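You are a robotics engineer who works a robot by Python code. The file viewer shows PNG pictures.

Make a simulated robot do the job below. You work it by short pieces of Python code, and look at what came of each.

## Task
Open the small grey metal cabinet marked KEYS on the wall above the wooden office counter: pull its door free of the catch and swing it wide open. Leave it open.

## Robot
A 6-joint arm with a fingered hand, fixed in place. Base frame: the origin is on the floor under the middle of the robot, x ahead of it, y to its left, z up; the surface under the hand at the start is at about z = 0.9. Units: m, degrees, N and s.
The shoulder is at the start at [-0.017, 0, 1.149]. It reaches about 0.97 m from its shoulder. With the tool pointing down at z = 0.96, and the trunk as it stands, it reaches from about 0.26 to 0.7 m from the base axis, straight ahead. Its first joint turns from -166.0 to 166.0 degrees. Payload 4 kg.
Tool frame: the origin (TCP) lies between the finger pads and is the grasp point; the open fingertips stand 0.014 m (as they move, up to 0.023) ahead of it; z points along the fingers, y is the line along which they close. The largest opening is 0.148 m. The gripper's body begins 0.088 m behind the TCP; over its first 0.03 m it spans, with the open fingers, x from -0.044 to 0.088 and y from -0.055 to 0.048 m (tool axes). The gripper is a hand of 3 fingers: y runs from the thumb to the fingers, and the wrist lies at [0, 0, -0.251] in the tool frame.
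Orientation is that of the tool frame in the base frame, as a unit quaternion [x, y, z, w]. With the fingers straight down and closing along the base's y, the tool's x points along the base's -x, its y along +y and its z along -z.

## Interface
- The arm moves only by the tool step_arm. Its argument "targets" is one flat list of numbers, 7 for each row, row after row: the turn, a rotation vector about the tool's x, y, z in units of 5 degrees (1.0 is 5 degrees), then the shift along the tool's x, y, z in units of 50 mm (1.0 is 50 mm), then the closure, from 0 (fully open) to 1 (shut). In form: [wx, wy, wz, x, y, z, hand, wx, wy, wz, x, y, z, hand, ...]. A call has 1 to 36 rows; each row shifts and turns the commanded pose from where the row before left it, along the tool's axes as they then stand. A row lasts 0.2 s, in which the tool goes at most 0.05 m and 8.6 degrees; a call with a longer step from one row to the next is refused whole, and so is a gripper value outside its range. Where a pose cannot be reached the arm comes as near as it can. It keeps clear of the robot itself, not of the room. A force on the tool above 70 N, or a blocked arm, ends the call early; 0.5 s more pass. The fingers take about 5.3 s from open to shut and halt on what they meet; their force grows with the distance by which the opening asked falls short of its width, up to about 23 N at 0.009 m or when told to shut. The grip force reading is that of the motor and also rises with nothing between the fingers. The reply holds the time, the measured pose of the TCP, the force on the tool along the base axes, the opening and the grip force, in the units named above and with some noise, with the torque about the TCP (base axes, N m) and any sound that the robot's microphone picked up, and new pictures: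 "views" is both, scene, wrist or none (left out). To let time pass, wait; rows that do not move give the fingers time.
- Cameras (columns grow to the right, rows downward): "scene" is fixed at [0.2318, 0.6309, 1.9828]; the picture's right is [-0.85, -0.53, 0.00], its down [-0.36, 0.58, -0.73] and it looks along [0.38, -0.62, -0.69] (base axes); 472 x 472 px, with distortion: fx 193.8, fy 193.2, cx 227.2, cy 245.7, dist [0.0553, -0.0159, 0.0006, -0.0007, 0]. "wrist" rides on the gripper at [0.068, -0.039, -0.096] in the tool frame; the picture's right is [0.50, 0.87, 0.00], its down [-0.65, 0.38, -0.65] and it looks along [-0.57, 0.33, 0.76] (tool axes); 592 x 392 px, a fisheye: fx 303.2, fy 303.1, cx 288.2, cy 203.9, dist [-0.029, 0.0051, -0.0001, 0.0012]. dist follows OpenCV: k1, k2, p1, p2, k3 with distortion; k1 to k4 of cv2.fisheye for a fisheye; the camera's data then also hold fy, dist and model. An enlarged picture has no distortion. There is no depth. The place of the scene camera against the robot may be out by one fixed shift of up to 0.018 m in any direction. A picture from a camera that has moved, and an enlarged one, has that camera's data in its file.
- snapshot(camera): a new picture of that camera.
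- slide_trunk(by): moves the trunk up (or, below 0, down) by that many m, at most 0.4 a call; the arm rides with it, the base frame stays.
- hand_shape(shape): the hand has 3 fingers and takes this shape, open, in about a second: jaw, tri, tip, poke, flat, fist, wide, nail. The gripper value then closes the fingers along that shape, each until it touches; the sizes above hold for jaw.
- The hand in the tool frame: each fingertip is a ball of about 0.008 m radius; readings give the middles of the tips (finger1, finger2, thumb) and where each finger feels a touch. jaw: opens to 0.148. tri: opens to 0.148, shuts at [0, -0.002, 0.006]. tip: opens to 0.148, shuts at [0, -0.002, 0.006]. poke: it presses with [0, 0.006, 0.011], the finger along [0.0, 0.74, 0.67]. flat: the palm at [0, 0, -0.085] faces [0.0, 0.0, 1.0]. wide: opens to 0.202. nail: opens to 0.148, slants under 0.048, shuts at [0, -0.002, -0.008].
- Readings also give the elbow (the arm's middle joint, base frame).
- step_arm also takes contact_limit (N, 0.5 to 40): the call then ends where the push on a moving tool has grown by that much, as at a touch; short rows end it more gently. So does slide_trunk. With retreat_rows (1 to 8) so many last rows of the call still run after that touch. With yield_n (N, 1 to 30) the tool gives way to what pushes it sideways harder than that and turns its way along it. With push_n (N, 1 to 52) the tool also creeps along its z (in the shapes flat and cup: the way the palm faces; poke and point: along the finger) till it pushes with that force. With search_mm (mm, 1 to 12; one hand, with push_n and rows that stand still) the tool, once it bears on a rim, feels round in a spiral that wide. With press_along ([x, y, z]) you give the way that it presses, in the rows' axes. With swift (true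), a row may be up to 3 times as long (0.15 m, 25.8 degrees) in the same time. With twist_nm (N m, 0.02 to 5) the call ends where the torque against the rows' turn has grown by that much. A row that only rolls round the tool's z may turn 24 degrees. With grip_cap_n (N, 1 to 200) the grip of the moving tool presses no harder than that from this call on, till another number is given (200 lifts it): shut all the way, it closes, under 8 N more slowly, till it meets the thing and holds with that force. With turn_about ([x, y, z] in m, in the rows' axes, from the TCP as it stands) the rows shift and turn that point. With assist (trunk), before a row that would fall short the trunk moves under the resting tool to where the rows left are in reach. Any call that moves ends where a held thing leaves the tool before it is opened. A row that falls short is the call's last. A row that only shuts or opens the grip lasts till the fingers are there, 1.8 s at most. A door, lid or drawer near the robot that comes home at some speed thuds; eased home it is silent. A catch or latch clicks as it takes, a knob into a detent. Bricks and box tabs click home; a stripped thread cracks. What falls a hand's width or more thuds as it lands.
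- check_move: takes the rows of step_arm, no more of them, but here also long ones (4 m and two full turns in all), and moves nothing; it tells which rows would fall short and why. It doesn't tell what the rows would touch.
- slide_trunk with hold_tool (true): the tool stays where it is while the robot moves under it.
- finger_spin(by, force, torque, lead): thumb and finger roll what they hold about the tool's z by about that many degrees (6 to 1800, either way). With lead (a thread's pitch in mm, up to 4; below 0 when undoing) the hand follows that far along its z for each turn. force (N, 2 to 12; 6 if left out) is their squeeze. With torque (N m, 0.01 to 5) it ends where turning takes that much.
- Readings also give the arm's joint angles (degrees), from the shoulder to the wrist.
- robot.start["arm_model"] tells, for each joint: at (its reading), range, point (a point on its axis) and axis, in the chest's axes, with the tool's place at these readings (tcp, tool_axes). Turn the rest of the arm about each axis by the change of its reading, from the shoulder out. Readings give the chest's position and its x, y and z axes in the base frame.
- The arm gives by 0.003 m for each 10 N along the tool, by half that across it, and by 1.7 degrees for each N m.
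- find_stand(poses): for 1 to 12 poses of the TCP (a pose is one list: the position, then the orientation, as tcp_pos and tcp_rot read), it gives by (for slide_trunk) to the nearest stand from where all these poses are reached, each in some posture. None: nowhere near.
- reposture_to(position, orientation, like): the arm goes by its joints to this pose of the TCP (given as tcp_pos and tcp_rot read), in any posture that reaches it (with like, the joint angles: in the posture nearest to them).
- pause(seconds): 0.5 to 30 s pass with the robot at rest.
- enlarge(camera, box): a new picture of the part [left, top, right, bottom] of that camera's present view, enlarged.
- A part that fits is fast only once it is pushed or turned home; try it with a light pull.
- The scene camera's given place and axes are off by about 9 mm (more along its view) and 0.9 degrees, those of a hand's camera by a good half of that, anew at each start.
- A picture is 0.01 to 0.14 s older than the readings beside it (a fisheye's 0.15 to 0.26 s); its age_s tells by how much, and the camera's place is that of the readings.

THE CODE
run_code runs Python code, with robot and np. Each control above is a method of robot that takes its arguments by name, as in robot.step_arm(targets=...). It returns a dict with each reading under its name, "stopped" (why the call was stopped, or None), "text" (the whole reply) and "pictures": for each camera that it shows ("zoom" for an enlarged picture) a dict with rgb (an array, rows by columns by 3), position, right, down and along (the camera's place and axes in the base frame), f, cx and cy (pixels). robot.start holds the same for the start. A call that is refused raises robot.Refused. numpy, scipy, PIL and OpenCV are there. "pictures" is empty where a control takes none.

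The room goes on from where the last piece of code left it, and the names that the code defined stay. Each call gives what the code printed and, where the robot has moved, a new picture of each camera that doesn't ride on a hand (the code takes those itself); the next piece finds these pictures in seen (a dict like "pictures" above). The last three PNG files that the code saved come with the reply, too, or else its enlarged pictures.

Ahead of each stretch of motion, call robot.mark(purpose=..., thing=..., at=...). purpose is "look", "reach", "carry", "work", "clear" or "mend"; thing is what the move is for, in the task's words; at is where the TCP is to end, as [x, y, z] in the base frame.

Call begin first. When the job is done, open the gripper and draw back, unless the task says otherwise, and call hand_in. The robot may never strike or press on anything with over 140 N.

Request:
begin()

```text
The code runs in /workdir/runs/start0.
time: 0.0
tcp_pos: [0.133, -0.319, 1.4426]
tcp_rot: [-0.001, 1.0, 0.0, 0.0]
wrist_force: [-0.5, -0.1, -0.4]
wrist_torque: [0.02, -0.01, -0.03]
opening: 0.1479
grip_force: 0.0
shape: jaw
fingertips: [[0.0713, 0.0412, 0.0064], [-0.0713, 0.041, 0.0055], [0.0001, -0.0814, 0.0061]]
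joint angles: [73.9, -0.4, 0.0, 65.1, 6.3, 113.4, -161.3]
elbow: [0.0334, -0.0345, 1.5203]
trunk travel left (down, up): [-0.296, 0.021]
chest position: [-0.0447, -0.0004, 1.1519]
chest axes: [[0.9945, 0.0004, -0.105], [-0.0004, 1.0, 0.0], [0.105, 0.0, 0.9945]]
at 0 s; pictures: scene
```

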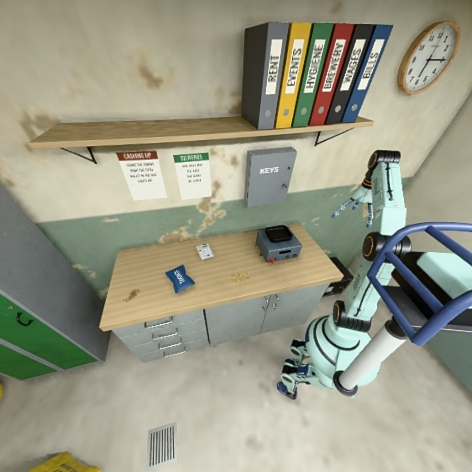

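```python
import json
from PIL import Image
print({k:v for k,v in robot.start.items() if k!='pictures'})
print({k:v for k,v in robot.start['pictures']['scene'].items() if k!='rgb'})
z=robot.enlarge(camera='scene',box=[230,135,310,215])
print({k:v for k,v in z['pictures']['zoom'].items() if k!='rgb'})
z1=z['pictures']['zoom']
Image.fromarray(z1['rgb']).save('z1.png')
z=robot.enlarge(camera='scene',box=[200,100,440,340])
z2=z['pictures']['zoom']
Image.fromarray(z2['rgb']).save('z2.png')
w=robot.snapshot(camera='wrist')
w0=w['pictures']['wrist']
print({k:v for k,v in w0.items() if k!='rgb'})
Image.fromarray(w0['rgb']).save('w0.png')
```

```text
{'stopped': None, 'text': 'time: 0.0\ntcp_pos: [0.133, -0.319, 1.4426]\ntcp_rot: [-0.001, 1.0, 0.0, 0.0]\nwrist_force: [-0.5, -0.1, -0.4]\nwrist_torque: [0.02, -0.01, -0.03]\nopening: 0.1479\ngrip_force: 0.0\nshape: jaw\nfingertips: [[0.0713, 0.0412, 0.0064], [-0.0713, 0.041, 0.0055], [0.0001, -0.0814, 0.0061]]\njoint angles: [73.9, -0.4, 0.0, 65.1, 6.3, 113.4, -161.3]\nelbow: [0.0334, -0.0345, 1.5203]\ntrunk travel left (down, up): [-0.296, 0.021]\nchest position: [-0.0447, -0.0004, 1.1519]\nchest axes: [[0.9945, 0.0004, -0.105], [-0.0004, 1.0, 0.0], [0.105, 0.0, 0.9945]]', 'time': 0.0, 'tcp_pos': [0.133, -0.319, 1.4426], 'tcp_rot': [-0.001, 1.0, 0.0, 0.0], 'wrist_force': [-0.5, -0.1, -0.4], 'wrist_torque': [0.02, -0.01, -0.03], 'opening': 0.1479, 'grip_force': 0.0, 'shape': 'jaw', 'fingertips': [[0.0713, 0.0412, 0.0064], [-0.0713, 0.041, 0.0055], [0.0001, -0.0814, 0.0061]], 'joint angles': [73.9, -0.4, 0.0, 65.1, 6.3, 113.4, -161.3], 'elbow': [0.0334, -0.0345, 1.5203], 'trunk travel left (down, up)': [-0.296, 0.021], 'chest position': [-0.0447, -0.0004, 1.1519], 'chest axes': [[0.9945, 0.0004, -0.105], [-0.0004, 1.0, 0.0], [0.105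, 0.0, 0.9945]], 'arm_model': {'at': [73.88, -0.43, 0.0, 65.13, 6.34, 113.43, -161.34], 'range': [[-164.0, 164.0], [-84.0, 118.0], [0.0, 0.0], [2.0, 147.0], [-164.0, 164.0], [-115.0, 115.0], [-172.0, 172.0]], 'point': [[0.03, 0.0, -0.1675], [0.03, 0.0, 0.0], [0.0298, 0.0008, 0.1123], [0.0398, -0.0338, 0.3747], [0.063, -0.1143, 0.4563], [0.122, -0.3184, 0.5567], [0.1294, -0.3185, 0.4871]], 'axis': [[0.0, 0.0, -1.0], [0.9607, 0.2776, 0.0], [0.0, 0.0, 0.0], [0.9607, 0.2776, 0.0], [0.251, -0.8686, 0.4272], [0.9417, 0.3212, 0.0998], [0.1056, -0.0007, -0.9944]], 'slides': [False, False, False, False, False, False, False], 'tcp': [0.1485, -0.3186, 0.3074], 'tool_axes': [[-0.9944, -0.0013, -0.1056], [-0.0013, 1.0, -0.0009], [0.1056, -0.0007, -0.9944]]}}
{'position': array([0.2318, 0.6309, 1.9828]), 'right': array([-0.8509, -0.5254,  0.    ]), 'down': array([-0.3607,  0.5842, -0.727 ]), 'along': array([ 0.3819, -0.6186, -0.6866]), 'f': 193.8, 'cx': 227.2, 'cy': 245.7, 'fy': 193.2, 'dist': array([ 0.0553, -0.0159,  0.0006, -0.0007,  0.    ]), 'model': 'radial', 'age_s': 0.044}
{'position': array([0.2318, 0.6309, 1.9828]), 'right': array([-0.8509, -0.5254,  0.    ]), 'down': array([-0.3607,  0.5842, -0.727 ]), 'along': array([ 0.3819, -0.6186, -0.6866]), 'f': 1154.6, 'cx': -16.8, 'cy': 652.7, 'age_s': 0.044}
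{'position': array([ 0.0653, -0.3583,  1.5373]), 'right': array([-5.023e-01,  8.647e-01,  3.000e-04]), 'down': array([0.6531, 0.3791, 0.6555]), 'along': array([ 0.5667,  0.3294, -0.7552]), 'f': 303.2, 'cx': 288.2, 'cy': 203.9, 'fy': 303.1, 'dist': array([-0.029 ,  0.0051, -0.0001,  0.0012]), 'model': 'fisheye', 'age_s': 0.184}
at 0 s; pictures: z1.png, z2.png, w0.png
```

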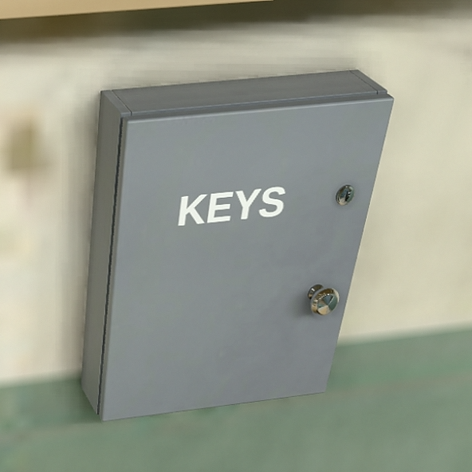

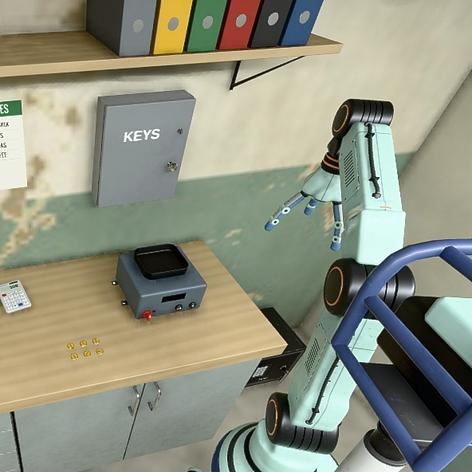

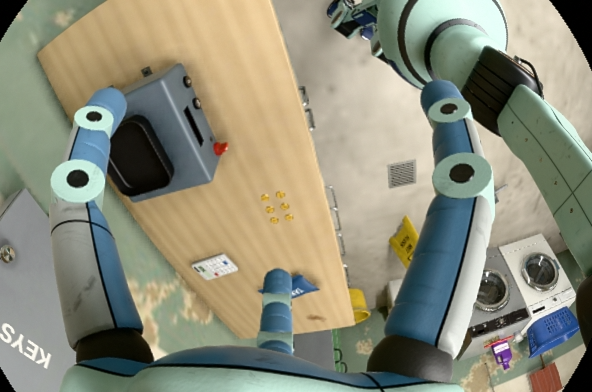

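```python
z=robot.enlarge(camera='wrist',box=[0,175,140,392])
wz=z['pictures']['zoom']
print({k:v for k,v in wz.items() if k!='rgb'}, wz['rgb'].shape)
Image.fromarray(wz['rgb']).resize((wz['rgb'].shape[1]*2,wz['rgb'].shape[0]*2),Image.LANCZOS).save('wz.png')
Image.fromarray(w0['rgb']).resize((1184,784),Image.LANCZOS).save('w0b.png')
Image.fromarray(z1['rgb']).resize((944,944),Image.LANCZOS).save('z1b.png')
```

```text
{'position': array([ 0.0653, -0.3583,  1.5373]), 'right': array([-5.023e-01,  8.647e-01,  3.000e-04]), 'down': array([0.6531, 0.3791, 0.6555]), 'along': array([ 0.5667,  0.3294, -0.7552]), 'f': 258.3, 'cx': 553.6, 'cy': 38.0, 'age_s': 0.184} (592, 592, 3)
at 0 s; pictures: wz.png, w0b.png, z1b.png
```

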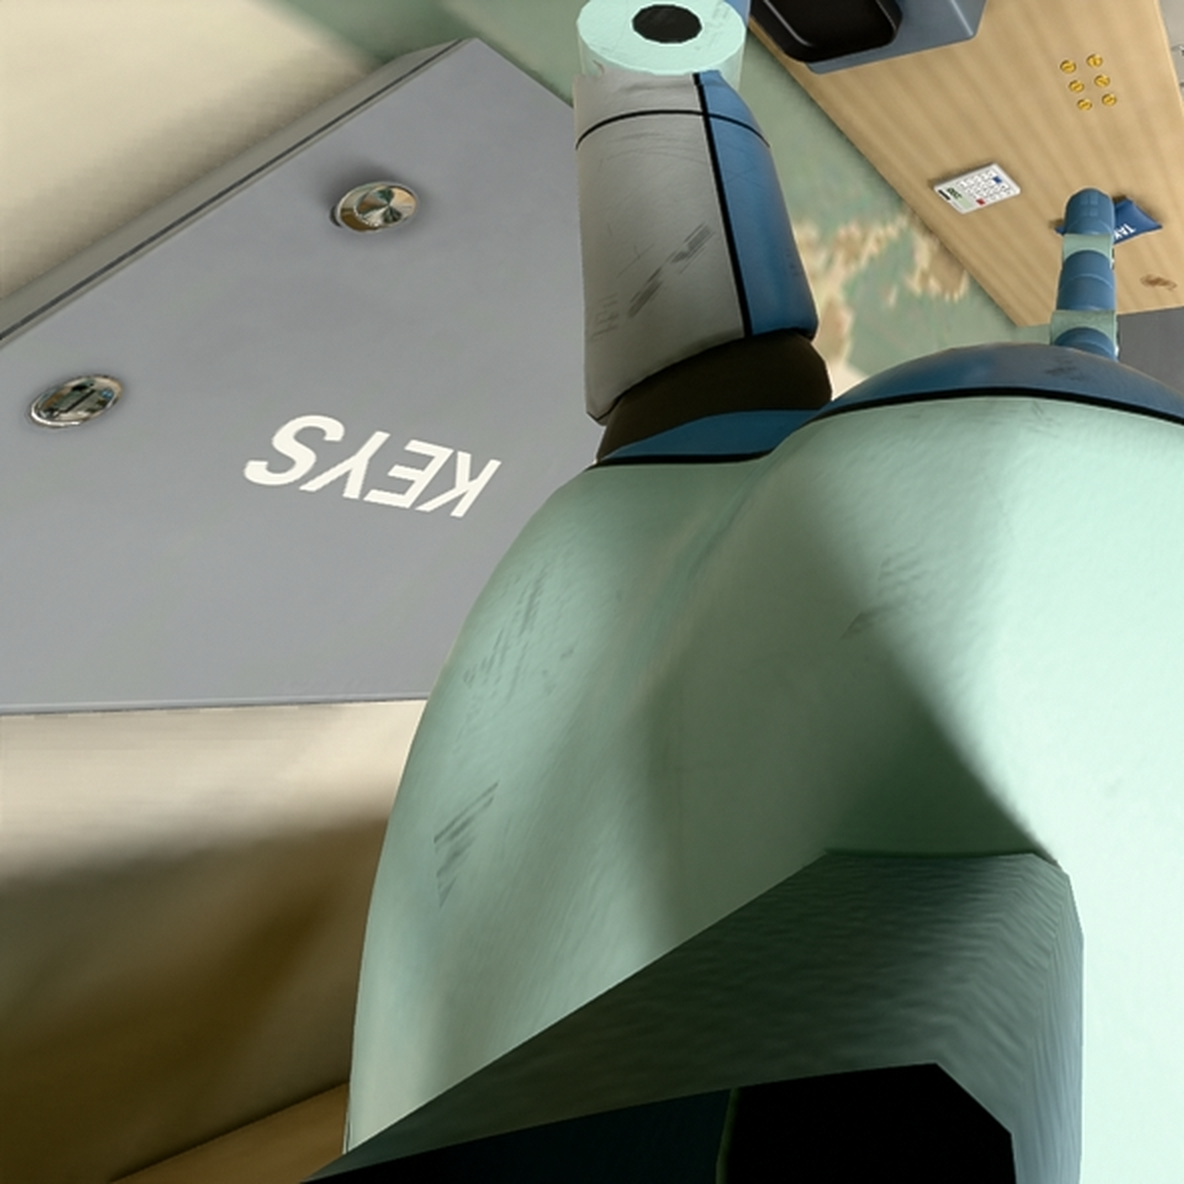

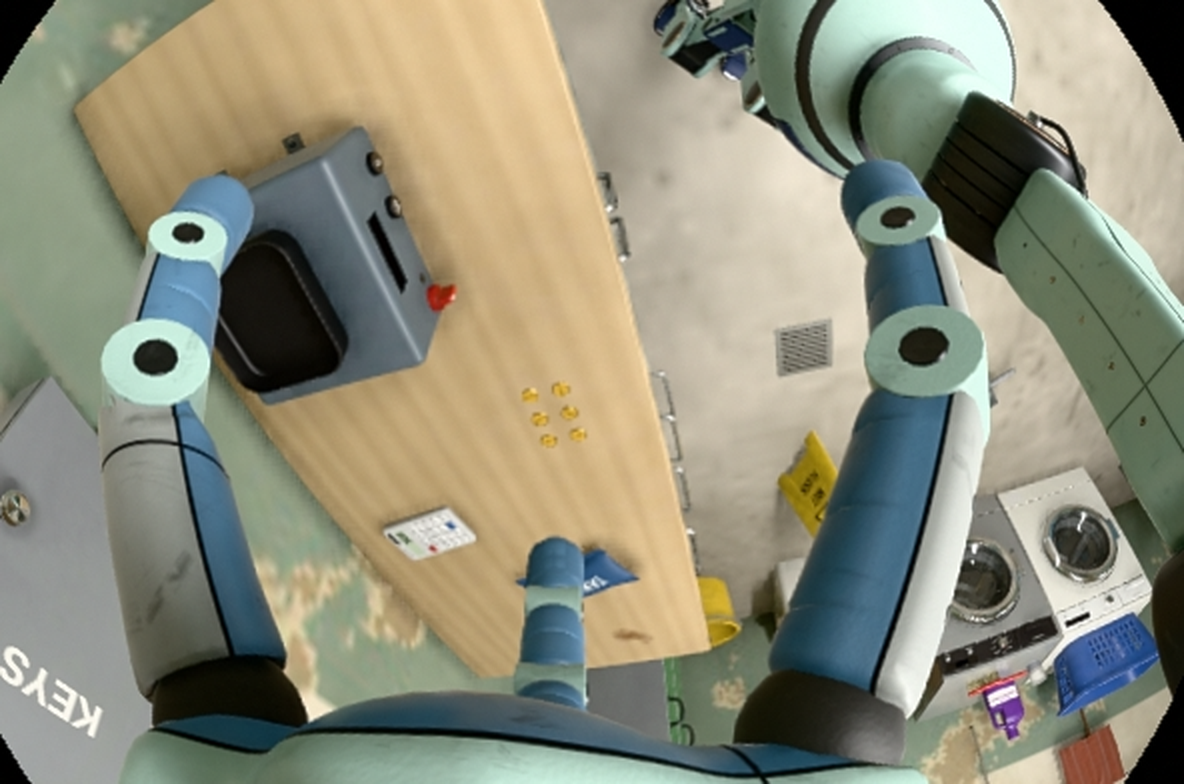

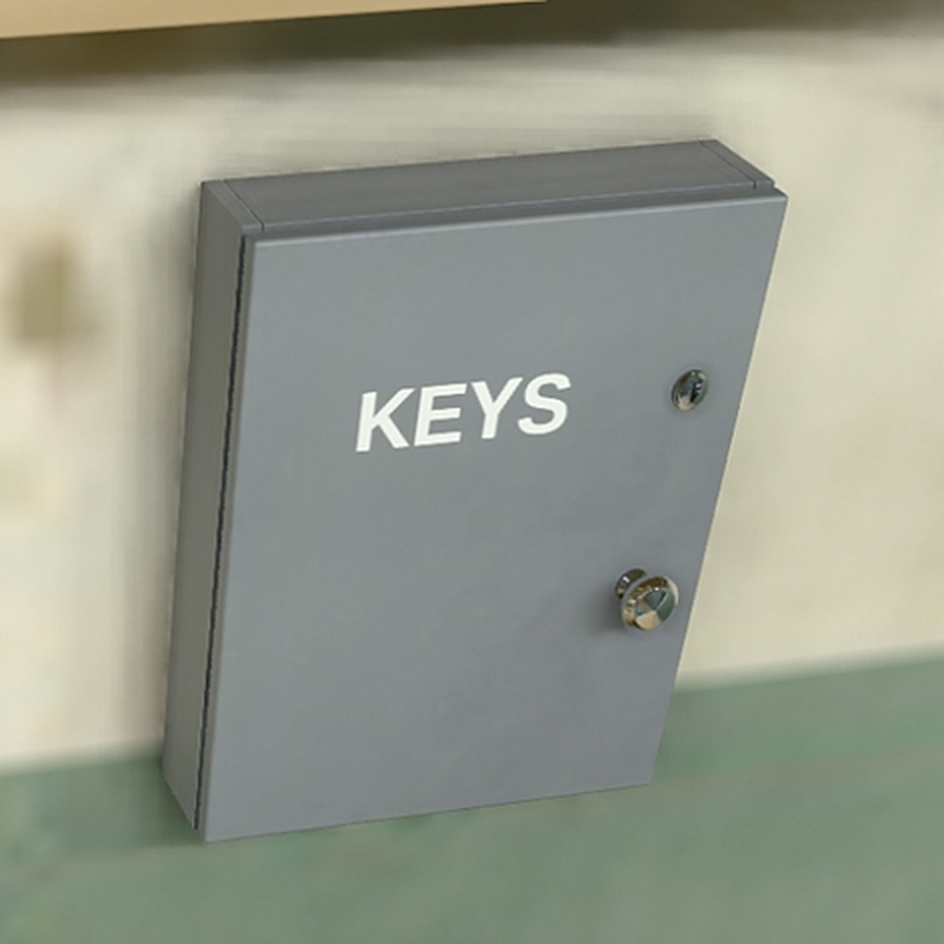

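```python
import cv2
np.set_printoptions(precision=4,suppress=True)
def ray(p,u,v):
    if 'model' in p and p.get('dist') is not None:
        K=np.array([[p['f'],0,p['cx']],[0,p.get('fy',p['f']),p['cy']],[0,0,1.]])
        pt=np.array([[[u,v]]],float)
        if p['model']=='fisheye': x,y=cv2.fisheye.undistortPoints(pt,K,np.array(p['dist']))[0,0]
        else: x,y=cv2.undistortPoints(pt,K,np.array(p['dist']))[0,0]
    else:
        x=(u-p['cx'])/p['f']; y=(v-p['cy'])/p['f']
    d=x*np.array(p['right'])+y*np.array(p['down'])+np.array(p['along'])
    return np.array(p['position']),d/np.linalg.norm(d)
def tri(*rays):
    A=np.zeros((3,3));b=np.zeros(3)
    for o,d in rays:
        M=np.eye(3)-np.outer(d,d);A+=M;b+=M@o
    x=np.linalg.solve(A,b)
    return x,[np.linalg.norm((np.eye(3)-np.outer(d,d))@(x-o)) for o,d in rays]
h=lambda a:((a[0]+.5)/2-.5,(a[1]+.5)/2-.5)
cor={'knob':((653,604),(383,207)),'lock':((692,389),(78,401)),'BR':((651,784),(475,39)),'Kbl':((357,451),(499,461)),'Ktl':((363,393),(463,517))}
P={}
for k,(a,b) in cor.items():
    P[k],e=tri(ray(z1,*h(a)),ray(wz,*h(b)));print(k,P[k],np.array(e))
# direction of horizontal door edges
def hdir(p,a,b):
    n=np.cross(ray(p,*a)[1],ray(p,*b)[1]);d=np.cross(n,[0,0,1]);return d/np.linalg.norm(d)
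print(hdir(z1,h((252,240)),h((787,197))),hdir(z1,h((208,841)),h((651,784))))
s0=robot.start['pictures']['scene']
print('counter',hdir(s0,(100,327),(343,277)),hdir(s0,(119,250),(300,223)))
print(hdir(wz,h((475,39)),h((572,107))), hdir(w0,h((542,0)),h((706,648))),hdir(w0,h((75,108)),h((476,675))))
```

```text
knob [ 0.5464 -0.6266  1.3529] [0.0137 0.0137]
lock [ 0.5602 -0.6534  1.4643] [0.0143 0.0143]
BR [ 0.5332 -0.6728  1.2187] [0.0117 0.0117]
Kbl [ 0.6964 -0.5199  1.4475] [0.0139 0.0139]
Ktl [ 0.6965 -0.5176  1.4795] [0.0142 0.0142]
[ 0.7152  0.6989 -0.    ] [ 0.7088  0.7054 -0.    ]
counter [ 0.7118  0.7023 -0.    ] [ 0.709   0.7052 -0.    ]
[-0.6556 -0.7551  0.    ] [-0.7069 -0.7073  0.    ] [-0.7016 -0.7126  0.    ]
at 0 s; pictures: none, as the robot has not moved
```

```python
from scipy.spatial.transform import Rotation as R, Slerp
from scipy.optimize import least_squares
U=np.array([np.cos(np.radians(45)),np.sin(np.radians(45)),0]); N=np.array([-U[1],U[0],0]); Z=np.array([0,0,1.])
def onplane(r,p0,n):
    o,d=r; return o+d*((p0-o)@n)/(d@n)
W=lambda p:np.array([p@U,p@N,p[2]])
for k in P: print(k,W(P[k]))
p0=P['Kbl']
for k,a in {'TL':(252,240),'TR':(787,197),'BL':(208,841),'BR':(651,784),'kbase':(631,585),'lock':(688,387)}.items():
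    print(k,W(onplane(ray(z1,*h(a)),p0,N)))
kb=onplane(ray(z1,*h((631,585))),p0,N)
print('knob face',W(onplane(ray(z1,*h((653,604))),kb,Z)))
tl=onplane(ray(z1,*h((252,240))),p0,N)
for k,a in {'wallTL':(202,182),'bodyTL':(242,226),'doorbackTL':(246,235),'wallTR':(715,139)}.items():
    print(k,W(onplane(ray(z1,*h(a)),tl,Z)))
am=robot.start['arm_model']
def fk(q,st):
    T=np.eye(4);pts=[]
    for i in range(7):
        a=np.array(am['axis'][i]);p=np.array(am['point'][i])
        pts.append((T@np.r_[p,1])[:3])
        if np.linalg.norm(a)<.5: continue
        Rm=R.from_rotvec(a/np.linalg.norm(a)*np.radians(q[i]-am['at'][i])).as_matrix()
        M=np.eye(4);M[:3,:3]=Rm;M[:3,3]=p-Rm@p
        T=T@M
    C=np.array(st['chest axes']).T;c=np.array(st['chest position'])
    pos=C@(T@np.r_[am['tcp'],1])[:3]+c
    Rt=C@T[:3,:3]@np.array(am['tool_axes']).T
    return pos,R.from_matrix(Rt),[C@p+c for p in pts]
idx=[0,1,3,4,5,6]
lo=np.array(am['range'])[idx,0];hi=np.array(am['range'])[idx,1]
def ik(p,r,q0,st):
    def f(x):
        q=np.zeros(7);q[idx]=x
        pp,rr,_=fk(q,st)
        return np.r_[(pp-p)*1000,np.degrees((rr*r.inv()).as_rotvec())*3]
    s=least_squares(f,np.clip(np.array(q0)[idx],lo+.01,hi-.01),bounds=(lo,hi))
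    q=np.zeros(7);q[idx]=s.x
    return q,np.linalg.norm(s.fun)
st=robot.start
print(fk(st['joint angles'],st)[0])
def ori(az,roll=0,pitch=0):
    z=np.array([np.cos(np.radians(az))*np.cos(np.radians(pitch)),np.sin(np.radians(az))*np.cos(np.radians(pitch)),np.sin(np.radians(pitch))])
    y=-Z-(-Z@z)*z;y/=np.linalg.norm(y);x=np.cross(y,z)
    return R.from_matrix(np.c_[x,y,z])*R.from_rotvec([0,0,np.radians(roll)])
for az in (-45,-30):
  for roll in (0,30,60,90,-30):
    pre=P['knob']-0.12*ori(az).apply([0,0,1])
    q=st['joint angles'];sl=Slerp([0,1],R.concatenate([R.from_quat(st['tcp_rot']),ori(az,roll)]));me=0
    for t in np.linspace(0,1,11):
        q,e=ik(np.array(st['tcp_pos'])*(1-t)+pre*t,sl(t),q,st);me=max(me,e)
    q2,e=ik(P['knob'],ori(az,roll),q,st)
    print(az,roll,q.round(0),round(me,1),q2.round(0),round(e,1))
```

```text
knob [-0.0567 -0.8294  1.3529]
lock [-0.0659 -0.8582  1.4643]
BR [-0.0988 -0.8528  1.2187]
Kbl [ 0.1248 -0.86    1.4475]
Ktl [ 0.1266 -0.8585  1.4795]
TL [ 0.193  -0.86    1.5768]
TR [-0.1006 -0.86    1.5755]
BL [ 0.19   -0.86    1.2284]
BR [-0.1002 -0.86    1.2279]
kbase [-0.0574 -0.86    1.365 ]
lock [-0.0668 -0.86    1.4794]
knob face [-0.0594 -0.8352  1.365 ]
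wallTL [ 0.191  -0.9493  1.5768]
bodyTL [ 0.1916 -0.8805  1.5768]
doorbackTL [ 0.1937 -0.8676  1.5768]
wallTR [-0.1055 -0.9523  1.5768]
[ 0.1352 -0.3193  1.442 ]
-45 0 [  53.   14.    0.  102.  -15.  -31. -162.] 2.9 [  51.   32.    0.   73.  -18.  -20. -158.] 0.0
-45 30 [  53.   14.    0.  102.  -15.  -31. -132.] 16.5 [  51.   32.    0.   73.  -18.  -20. -128.] 0.0
-45 60 [  53.   14.    0.  102.  -15.  -31. -102.] 35.2 [ 51.  32.   0.  73. -18. -20. -98.] 0.0
-45 90 [  52.   13.    0.   89.   86.    6. -172.] 52.5 [  51.   33.    0.   63.   86.    6. -172.] 32.9
-45 -30 [  56.   14.    0.   99.  -35.  -28. -172.] 20.0 [  53.   32.    0.   71.  -34.  -18. -172.] 10.9
-30 0 [  64.   20.    0.   95.  -52.  -44. -131.] 40.6 [  57.   36.    0.   68.  -57.  -33. -122.] 0.0
-30 30 [  64.   20.    0.   95.  -52.  -44. -101.] 69.0 [ 57.  36.   0.  68. -57. -33. -92.] 0.0
-30 60 [  57.   16.    0.   81.   55.   17. -172.] 79.5 [  55.   37.    0.   51.   57.   23. -172.] 55.1
-30 90 [  64.   19.    0.   81.   84.   34. -172.] 56.6 [  58.   38.    0.   55.   86.   29. -172.] 33.9
-30 -30 [  64.   20.    0.   95.  -52.  -44. -161.] 30.4 [  57.   36.    0.   68.  -57.  -33. -152.] 0.0
at 0 s; pictures: none, as the robot has not moved
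```

```python
B=lambda u,n,z:u*U+n*N+z*Z
H=B(0.193,-0.866,1.355);K0=B(-0.058,-0.838,1.355)
def Kth(th,K=None): return H+R.from_euler('z',-th,degrees=True).apply((K0 if K is None else K)-H)
for d in (0,15,25,35):
    q=[51,32,0,73,-18,-20,-68]
    for th in range(0,121,10):
        r=ori(-45-th+d,90)
        q,e=ik(Kth(th),r,q,st)
        fs=''
        if th>=60:
            fs=robot.find_stand(poses=[list(Kth(th))+list(r.as_quat())])['text']
        if th%30==0 or th>=60: print(d,th,Kth(th).round(3),q.round(0),round(e,1),fs[:150].replace('\n',' | '))
        if e>30: break
```

```text
0 0 [ 0.552 -0.634  1.355] [ 51.  34.   0.  70. -19. -19. -67.] 0.0 
0 30 [ 0.499 -0.514  1.355] [  33.   21.    0.   90.   67.  -47. -144.] 0.0 
0 60 [ 0.514 -0.384  1.355] [  14.   34.    0.   67.   92.  -91. -164.] 0.0 by: 0.0
0 70 [ 0.533 -0.344  1.355] [  10.   44.    0.   47.   93. -104. -172.] 3.4 by: None
0 80 [ 0.559 -0.309  1.355] [   7.   51.    0.   37.   90. -110. -172.] 31.9 by: None
15 0 [ 0.552 -0.634  1.355] [ 57.  37.   0.  64. -59. -32. -29.] 0.0 
15 30 [ 0.499 -0.514  1.355] [  39.   16.    0.   98.   40.  -34. -121.] 0.0 
15 60 [ 0.514 -0.384  1.355] [  15.   23.    0.   85.   85.  -76. -156.] 0.0 by: 0.0
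15 70 [ 0.533 -0.344  1.355] [  10.   32.    0.   70.   91.  -90. -163.] 0.0 by: 0.0
15 80 [ 0.559 -0.309  1.355] [   7.   44.    0.   47.   92. -103. -172.] 3.2 by: None
15 90 [ 0.591 -0.279  1.355] [   4.   51.    0.   36.   89. -108. -172.] 35.9 by: None
25 0 [ 0.552 -0.634  1.355] [ 61.  42.   0.  56. -72. -43. -16.] 0.0 
25 30 [ 0.499 -0.514  1.355] [ 44.  15.   0. 100.  12. -29. -96.] 0.0 
25 60 [ 0.514 -0.384  1.355] [  17.   17.    0.   95.   79.  -66. -150.] 0.0 by: 0.0
25 70 [ 0.533 -0.344  1.355] [  10.   24.    0.   82.   87.  -80. -157.] 0.0 by: 0.0
25 80 [ 0.559 -0.309  1.355] [   6.   36.    0.   63.   92.  -94. -166.] 0.0 by: 0.0
25 90 [ 0.591 -0.279  1.355] [   3.   48.    0.   42.   90. -103. -172.] 15.9 by: None
25 100 [ 0.628 -0.254  1.355] [   1.   54.    0.   33.   87. -106. -172.] 53.8 by: None
35 0 [ 0.552 -0.634  1.355] [ 63.  51.   0.  41. -82. -54.  -5.] 0.0 
35 30 [ 0.499 -0.514  1.355] [ 50.  15.   0. 100. -19. -31. -69.] 0.0 
35 60 [ 0.514 -0.384  1.355] [  19.   12.    0.  103.   69.  -56. -143.] 0.0 by: 0.0
35 70 [ 0.533 -0.344  1.355] [  11.   18.    0.   92.   81.  -70. -152.] 0.0 by: 0.0
35 80 [ 0.559 -0.309  1.355] [   6.   28.    0.   76.   89.  -84. -160.] 0.0 by: 0.0
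35 90 [ 0.591 -0.279  1.355] [   3.   42.    0.   51.   91.  -97. -171.] 0.0 by: 0.0
35 100 [ 0.628 -0.254  1.355] [   1.   51.    0.   37.   88. -102. -172.] 32.5 by: None
at 0 s; pictures: scene
```

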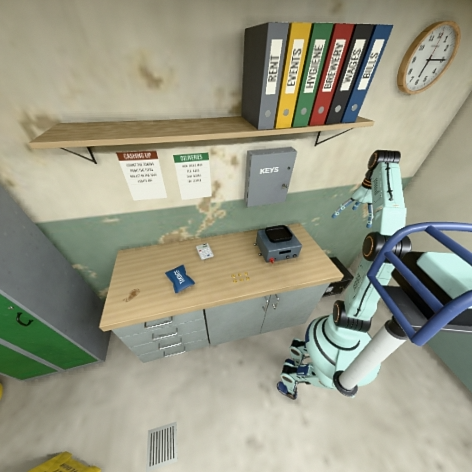

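```python
r0=ori(-45,90)
pre=K0+0.13*N
robot.mark(purpose='reach',thing='knob of the KEYS cabinet door',at=[float(x) for x in K0])
s=robot.reposture_to(position=[float(x) for x in pre],orientation=[float(x) for x in r0.as_quat()],like=[53,14,0,102,-15,-31,-72])
print(s['text'])
w1=robot.snapshot(camera='wrist')['pictures']['wrist']
def save(p,name,k=2): Image.fromarray(p['rgb']).resize((p['rgb'].shape[1]*k,p['rgb'].shape[0]*k),Image.LANCZOS).save(name)
save(w1,'w1.png')
```

```text
time: 3.4
tcp_pos: [0.4593, -0.5422, 1.3559]
tcp_rot: [0.271, 0.652, -0.271, 0.654]
wrist_force: [-0.5, 0.5, -0.5]
wrist_torque: [0.0, 0.02, 0.03]
opening: 0.1479
grip_force: 0.0
shape: jaw
fingertips: [[0.0713, 0.0412, 0.0064], [-0.0713, 0.041, 0.0055], [0.0001, -0.0814, 0.0061]]
joint angles: [52.9, 14.4, 0.0, 101.7, -14.7, -31.4, -72.4]
elbow: [0.1025, -0.1036, 1.4918]
trunk travel left (down, up): [-0.296, 0.021]
chest position: [-0.0447, -0.0004, 1.1519]
chest axes: [[0.9945, 0.0, -0.1049], [0.0, 1.0, 0.0], [0.1049, 0.0, 0.9945]]
at 3 s; pictures: scene, w1.png
```

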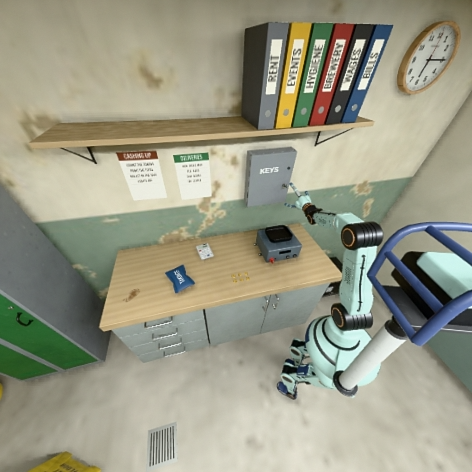

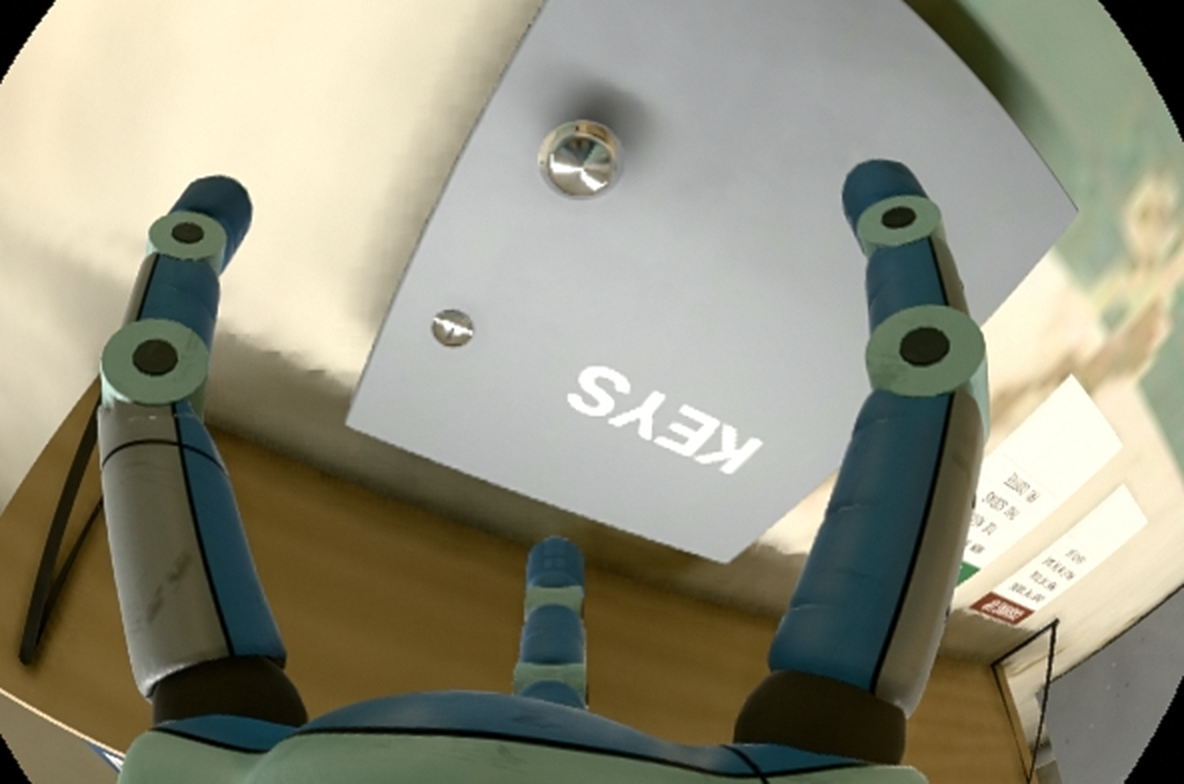

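```python
wz1=robot.enlarge(camera='wrist',box=[250,40,330,120])['pictures']['zoom'];save(wz1,'wz1.png',1)
c1={'knob':(582,168),'lock':(453,328),'Kbl':(763,438),'Ktl':(733,474)}
for k in c1:
    x,e=tri(ray(w1,*h(c1[k])),ray(wz,*h(cor[k][1])));print(k,W(x),np.array(e))
    x,e=tri(ray(w1,*h(c1[k])),ray(z1,*h(cor[k][0])));print('  scene',W(x),np.array(e))
for n in (-0.85,-0.86):
  for k,a in {'TR':(346,425),'TL':(727,563),'BL':(1078,210)}.items():
    print(k,W(onplane(ray(w1,*h(a)),B(0,n,0),N)))
sz=robot.enlarge(camera='scene',box=[250,150,340,240])['pictures']['zoom'];save(sz,'sz.png')
def proj(p,x):
    d=x-np.array(p['position']);c=np.array([d@p['right'],d@p['down'],d@p['along']])
    if p.get('model')=='fisheye':
        K=np.array([[p['f'],0,p['cx']],[0,p['fy'],p['cy']],[0,0,1.]])
        return cv2.fisheye.distortPoints((c[:2]/c[2]).reshape(1,1,2),K,np.array(p['dist']))[0,0]
    return np.array([p['cx']+p['f']*c[0]/c[2],p['cy']+p['f']*c[1]/c[2]])
for t in s['fingertips']:
    x=np.array(s['tcp_pos'])+R.from_quat(s['tcp_rot']).apply(t)
    print(proj(w1,x)*2+.5,proj(sz,x)*2+.5)
```

```text
knob [-0.0597 -0.8159  1.3433] [0.003 0.003]
  scene [-0.0617 -0.8464  1.3551] [0.0058 0.0058]
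lock [-0.0668 -0.8501  1.4513] [0.004 0.004]
  scene [-0.0724 -0.8736  1.4699] [0.0053 0.0053]
Kbl [ 0.1223 -0.8584  1.4366] [0.0067 0.0067]
  scene [ 0.1219 -0.8734  1.4504] [0.0071 0.0071]
Ktl [ 0.1242 -0.8564  1.4682] [0.0064 0.0064]
  scene [ 0.1239 -0.871   1.4834] [0.0073 0.0073]
TR [-0.1009 -0.85    1.5399]
TL [ 0.1693 -0.85    1.5365]
BL [ 0.1653 -0.85    1.2115]
TR [-0.1011 -0.86    1.5506]
TL [ 0.1805 -0.86    1.547 ]
BL [ 0.1763 -0.86    1.2084]
[923.8632 222.0088] [370.902 594.475]
[571.5569 589.7018] [422.2623 383.2617]
[221.2022 225.703 ] [579.1976 470.242 ]
at 3 s; pictures: wz1.png, sz.png
```

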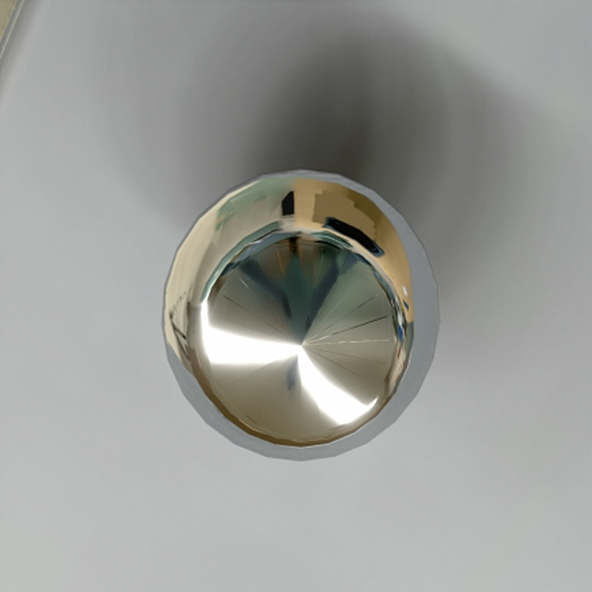

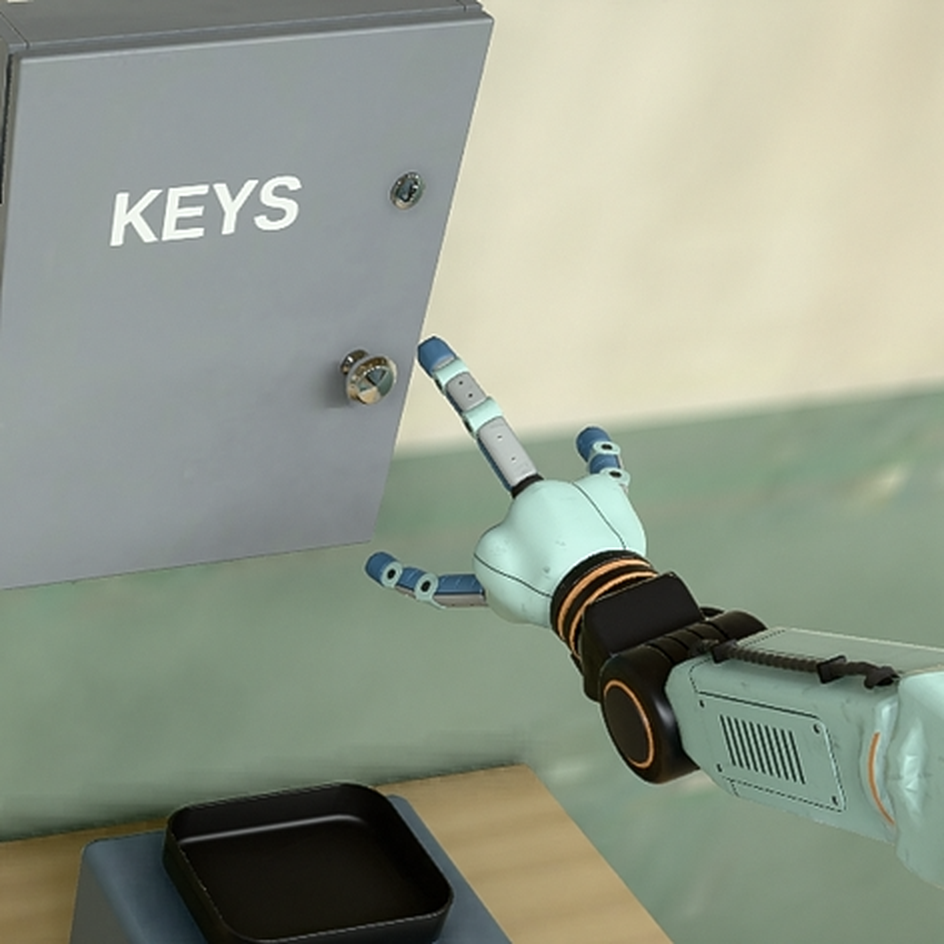

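```python
s1=s
def camvec(p,uv):
    o,d=ray(p,*uv);M=np.array([p['right'],p['down'],p['along']]);return M@d
obs=[] # (kind,pic,uv,name,sigma_rad)
def add(kind,p,uv,name,sig): obs.append((kind,p,camvec(p,uv),name,sig))
for k,(a,b) in cor.items():
    add('s',z1,h(a),k,.001);add('w',wz,h(b),k,.003)
for k,a in {'TL':(252,240),'TR':(787,197),'BL':(208,841)}.items(): add('s',z1,h(a),k,.001)
for k,a in {**c1,'TR':(346,425),'TL':(727,563),'BL':(1078,210)}.items():
    if k!='knob': add('w',w1,h(a),k,.003)
add('w',wz1,(301,346),'knob',.002)
add('s',z2,(287,345),'cFR',.003)
add('s',z2,(201,239),'cBR',.003);add('w',w0,h((75,108)),'cBR',.004)
add('s',s0,(99.5,327),'cFL',.005);add('w',w0,h((709,649)),'cFL',.004)
add('s',z2,(85,349),'coins',.003);add('w',w0,h((554,415)),'coins',.004)
fixed={}
for i,(a,b) in enumerate([((881,198),(380,567)),((555.5,562),(433,352)),((215,212),(591,441))]):
    fixed['t%d'%i]=np.array(s1['tcp_pos'])+R.from_quat(s1['tcp_rot']).apply(s1['fingertips'][i])
    add('w',w1,h(a),'t%d'%i,.012);add('s',sz,h(b),'t%d'%i,.002)
def ba(verbose=True):
    names=[n for n in dict.fromkeys(o[3] for o in obs) if n not in fixed and sum(o[3]==n for o in obs)>1]
    X0=[]
    for n in names:
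        X0.append(tri(*[(np.array(o[1]['position']),np.array([o[1]['right'],o[1]['down'],o[1]['along']]).T@o[2]) for o in obs if o[3]==n])[0])
    def f(x):
        X={n:x[14+3*i:17+3*i] for i,n in enumerate(names)};X.update(fixed)
        res=[x[0:3]/.004,x[3:6]/np.radians(.4),x[6:9]/.012,x[9:12]/np.radians(.7)]
        for kind,p,v,n,sig in obs:
            if n not in X: continue
            c=x[0:6] if kind=='w' else x[6:12]
            M=np.array([p['right'],p['down'],p['along']])
            d=R.from_rotvec(c[3:]).inv().apply(M@(X[n]-p['position'])-c[:3]);d/=np.linalg.norm(d)
            res.append((d-v)/sig)
        nn=R.from_euler('z',x[12]).apply(N)
        res.append(np.array([(X[k]@nn-x[13])/.001 for k in ('TL','TR','BL','BR','Kbl','Ktl')]))
        res.append(np.array([X['TL'][2]-X['TR'][2],X['BL'][2]-X['BR'][2],(X['TL']-X['BL'])@U,(X['TR']-X['BR'])@U,X['cBR'][2]-X['cFL'][2],X['cBR'][2]-X['coins'][2]])/.002)
        return np.concatenate(res)
    so=least_squares(f,np.r_[np.zeros(13),-.86,np.concatenate(X0)]);x=so.x
    cov=np.linalg.inv(so.jac.T@so.jac);sd=np.sqrt(np.diag(cov))
    X={n:x[14+3*i:17+3*i] for i,n in enumerate(names)}
    if verbose:
        print('cost',so.cost,'wrist',x[:3],np.degrees(x[3:6]),'scene',x[6:9],np.degrees(x[9:12]),'yaw',np.degrees(x[12]),x[13])
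        for i,n in enumerate(names): print(n,W(X[n]),sd[14+3*i:17+3*i])
    return x,X
xb,X=ba()
print({k:v for k,v in wz1.items() if k!='rgb'})
a=ray(wz1,163,315)[1];b=ray(wz1,440,315)[1]
print('dia',np.arccos(a@b)*(np.linalg.norm(X['knob']-wz1['position'])+.006))
```

```text
cost 9.846715937041377 wrist [ 0.006   0.0054 -0.0062] [-0.3139 -0.2955  0.4808] scene [-0.0029  0.0032 -0.0002] [-0.6391 -0.1175  0.0407] yaw -0.22861234904897212 -0.8588398658355879
knob [-0.0533 -0.8292  1.3469] [0.0019 0.0018 0.0012]
lock [-0.0643 -0.8568  1.4593] [0.0017 0.0019 0.0015]
BR [-0.0968 -0.8585  1.2064] [0.0018 0.0024 0.0021]
Kbl [ 0.1279 -0.8594  1.4432] [0.0022 0.0016 0.0016]
Ktl [ 0.1298 -0.8585  1.4758] [0.0022 0.0016 0.0017]
TL [ 0.1962 -0.8599  1.5585] [0.0025 0.0019 0.002 ]
TR [-0.0972 -0.8586  1.5573] [0.0015 0.0021 0.002 ]
BL [ 0.1946 -0.86    1.2063] [0.0026 0.0017 0.0019]
cBR [-0.3432 -0.9424  0.9014] [0.0048 0.0098 0.007 ]
cFL [ 1.1871 -0.3394  0.9014] [0.0105 0.0091 0.0072]
coins [ 0.3426 -0.4775  0.9015] [0.005  0.004  0.0068]
{'position': array([ 0.3644, -0.5018,  1.2857]), 'right': array([ 0.6138,  0.6116, -0.4992]), 'down': array([-0.1957,  0.7303,  0.6544]), 'along': array([ 0.7649, -0.3041,  0.568 ]), 'f': 1812.7, 'cx': 283.2, 'cy': 1107.7, 'age_s': 0.189}
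dia 0.03290573824452042
at 3 s; pictures: none, as the robot has not moved
```

```python
def rows(s,poses):
    p=np.array(s['tcp_pos']);r=R.from_quat(s['tcp_rot']);out=[]
    for pp,rr,g in poses:
        out+=list(np.degrees((r.inv()*rr).as_rotvec())/5)+list(r.inv().apply(pp-p)/.05)+[g]
        p,r=pp,rr
    return [float(v) for v in out]
ease=lambda t:3*t*t-2*t**3
def line(s,p1,r1,g0,g1,n):
    p0=np.array(s['tcp_pos']);sl=Slerp([0,1],R.concatenate([R.from_quat(s['tcp_rot']),r1]))
    return [(p0+(p1-p0)*ease(t),sl(min(1,ease(t))),g0+(g1-g0)*t) for t in np.arange(1,n+1)/n]
G=B(-0.0533,-0.841,1.347)
robot.mark(purpose='reach',thing='knob of the KEYS cabinet door',at=[float(x) for x in G])
s=robot.step_arm(targets=rows(s,line(s,B(-0.0533,-0.80,1.347),r0,0.05,0.6,14)),views='wrist')
print(s['text'])
s2=s
w2=robot.snapshot(camera='wrist')['pictures']['wrist'];save(w2,'w2.png')
sz2=robot.enlarge(camera='scene',box=[250,150,330,230])['pictures']['zoom'];save(sz2,'sz.png')
wz2=robot.enlarge(camera='wrist',box=[190,60,370,240])['pictures']['zoom'];save(wz2,'wz2.png',1)
```

```text
time: 6.7
tcp_pos: [0.5298, -0.6017, 1.3466]
tcp_rot: [0.27, 0.652, -0.27, 0.654]
wrist_force: [-0.4, 0.0, -0.6]
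wrist_torque: [0.0, 0.01, 0.01]
opening: 0.0582
grip_force: 0.0
shape: jaw
fingertips: [[0.0318, 0.0184, 0.0054], [-0.0318, 0.0178, 0.0049], [0.0007, -0.0355, 0.0048]]
joint angles: [50.9, 28.0, 0.0, 81.4, -13.8, -24.5, -72.6]
elbow: [0.1461, -0.1609, 1.4457]
joints allow a turn about the tool's z of: [240.0, -100.0]
trunk travel left (down, up): [-0.296, 0.021]
chest position: [-0.0447, -0.0003, 1.1519]
chest axes: [[0.9945, 0.0, -0.1049], [0.0, 1.0, -0.0001], [0.1049, 0.0001, 0.9945]]
at 7 s; pictures: scene, w2.png, sz.png, wz2.png
```

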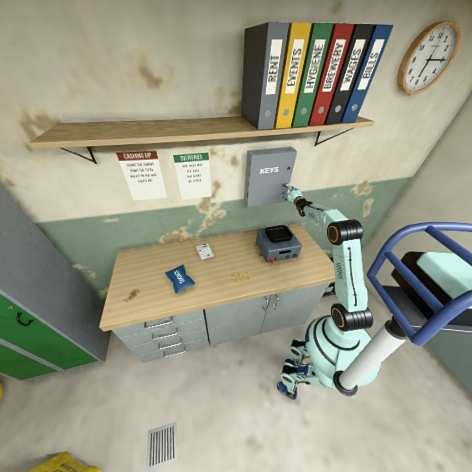

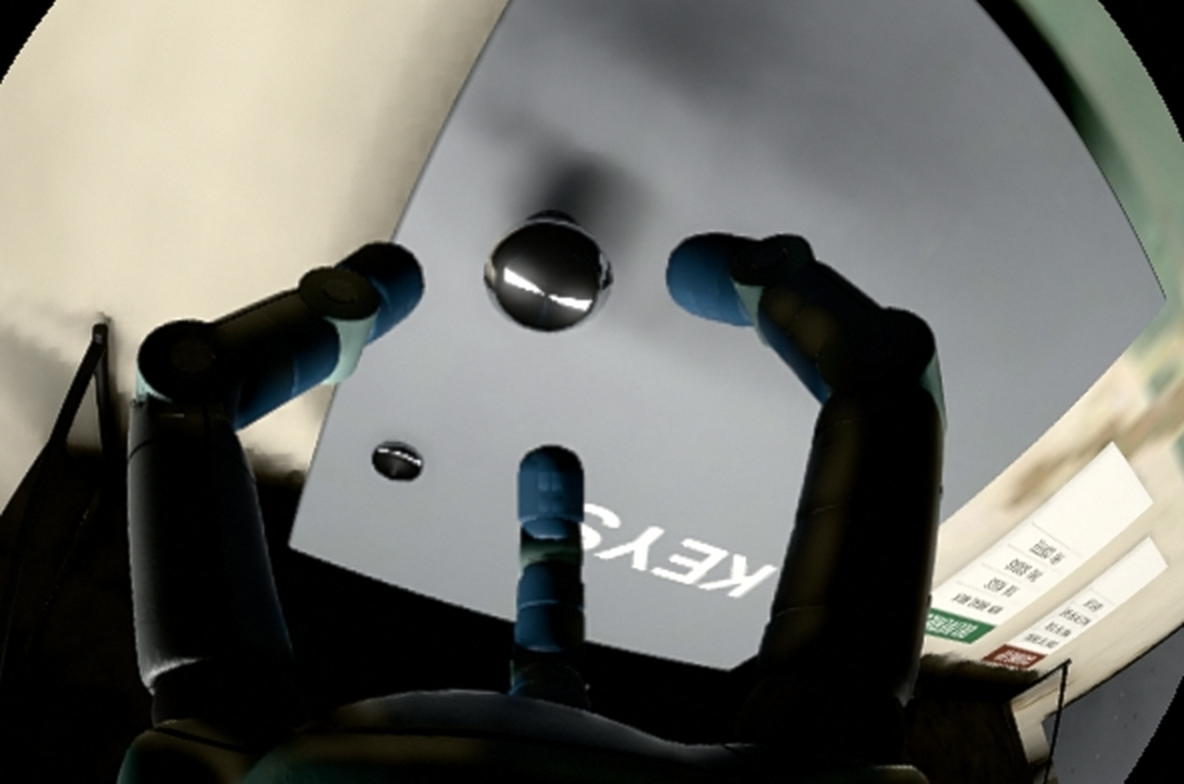

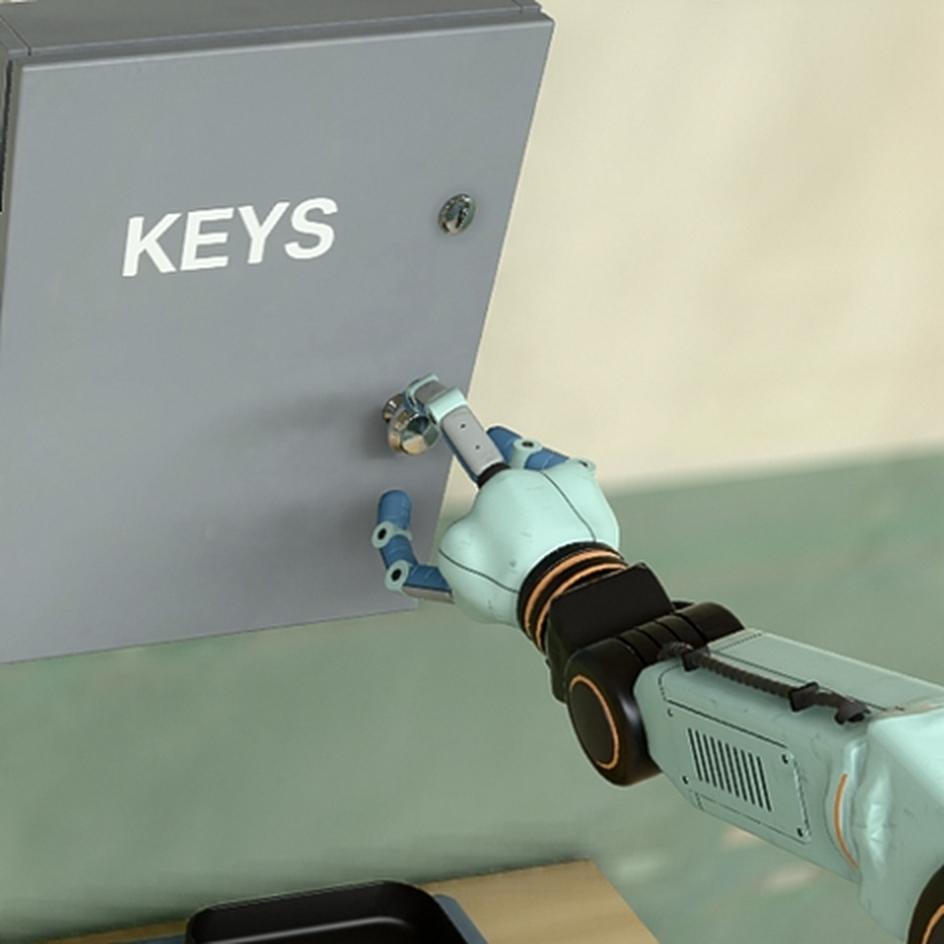

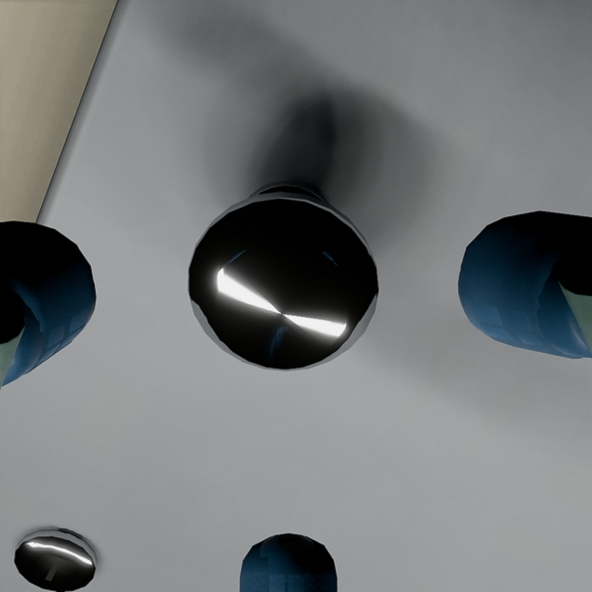

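```python
add('w',wz2,(281,313),'knob',.002)
for k,a in {'lock':(397,461),'TR':(289,545),'TL':(729,669),'BL':(1166,299),'Kbl':(777,567),'Ktl':(746,597)}.items(): add('w',w2,h(a),k,.003)
for i,(a,b) in enumerate([((710,277),(394,505)),((551,478),None),((382,283),(501,440))]):
    fixed['u%d'%i]=np.array(s2['tcp_pos'])+R.from_quat(s2['tcp_rot']).apply(s2['fingertips'][i])
    add('w',w2,h(a),'u%d'%i,.01)
    if b: add('s',sz2,h(b),'u%d'%i,.002)
xb,X=ba()
print(R.from_quat(s2['tcp_rot']).inv().apply(X['knob']-s2['tcp_pos']))
```

```text
cost 28.005554901660666 wrist [ 0.0073  0.0052 -0.0055] [-0.3106 -0.3664  0.4174] scene [-0.0042  0.0043 -0.0044] [-0.6252 -0.1782  0.0275] yaw -0.23160735746865377 -0.8610070947102366
knob [-0.0521 -0.83    1.3468] [0.0013 0.001  0.0009]
lock [-0.0633 -0.8588  1.4594] [0.0011 0.0011 0.0013]
BR [-0.0961 -0.8606  1.2054] [0.0014 0.0018 0.0017]
Kbl [ 0.1295 -0.8611  1.4437] [0.0016 0.0012 0.0013]
Ktl [ 0.1325 -0.8605  1.4752] [0.0016 0.0012 0.0014]
TL [ 0.1976 -0.8623  1.5591] [0.0018 0.0014 0.0017]
TR [-0.0966 -0.861   1.5577] [0.0011 0.0013 0.0017]
BL [ 0.1961 -0.8625  1.2057] [0.002  0.0013 0.0014]
cBR [-0.3437 -0.9459  0.8983] [0.0046 0.0082 0.006 ]
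cFL [ 1.193  -0.3393  0.8982] [0.0099 0.0083 0.0062]
coins [ 0.3449 -0.4781  0.8984] [0.0046 0.0037 0.0059]
[-0.0001 -0.0013  0.0299]
at 7 s; pictures: none, as the robot has not moved
```

```python
G=B(-0.0522,-0.8425,1.3468)
robot.mark(purpose='reach',thing='knob of the KEYS cabinet door',at=[float(x) for x in G])
s=robot.step_arm(targets=rows(s,line(s,G,r0,0.6,0.67,9)),contact_limit=5)
print(s['text'])
if not s['stopped']:
    s=robot.step_arm(targets=[0,0,0,0,0,0,1]*2,views='wrist')
    print(s['text'])
w3=robot.snapshot(camera='wrist')['pictures']['wrist'];save(w3,'w3.png')
save(robot.enlarge(camera='scene',box=[250,150,330,230])['pictures']['zoom'],'sz.png')
```

```text
time: 9.2
tcp_pos: [0.5581, -0.6344, 1.3455]
tcp_rot: [0.272, 0.654, -0.269, 0.652]
wrist_force: [0.6, -0.3, 0.0]
wrist_torque: [-0.03, 0.02, -0.03]
opening: 0.0493
grip_force: 0.0
shape: jaw
fingertips: [[0.0278, 0.0163, 0.0052], [-0.0289, 0.0171, 0.0064], [-0.0004, -0.0333, 0.0064]]
joint angles: [50.6, 34.9, 0.0, 68.9, -17.2, -18.7, -68.8]
elbow: [0.1684, -0.1897, 1.4156]
joints allow a turn about the tool's z of: [240.0, -100.0]
trunk travel left (down, up): [-0.296, 0.021]
chest position: [-0.0447, -0.0003, 1.1519]
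chest axes: [[0.9945, 0.0, -0.1049], [0.0, 1.0, -0.0001], [0.1049, 0.0001, 0.9945]]
time: 11.4
tcp_pos: [0.5577, -0.6349, 1.3454]
tcp_rot: [0.272, 0.654, -0.275, 0.65]
wrist_force: [2.3, -3.0, 2.0]
mean force: [0.16, -0.93, 0.92]
wrist_torque: [-0.06, -0.01, -0.22]
opening: 0.0231
grip_force: 22.8
shape: jaw
fingertips: [[0.0114, 0.0075, 0.0034], [-0.0086, 0.0058, 0.0029], [0.0001, -0.0154, 0.0028]]
touch: [[0.0144, 0.0083, -0.001], [-0.0112, 0.0064, -0.0013], [0.0001, -0.0162, 0.0012]]
joint angles: [50.5, 35.2, 0.0, 68.5, -15.8, -18.4, -70.7]
elbow: [0.1685, -0.191, 1.4151]
joints allow a turn about the tool's z of: [240.0, -100.0]
trunk travel left (down, up): [-0.296, 0.021]
chest position: [-0.0446, -0.0007, 1.1519]
chest axes: [[0.9945, 0.0, -0.105], [0.0, 1.0, 0.0003], [0.105, -0.0003, 0.9945]]
at 11 s; pictures: scene, w3.png, sz.png
```

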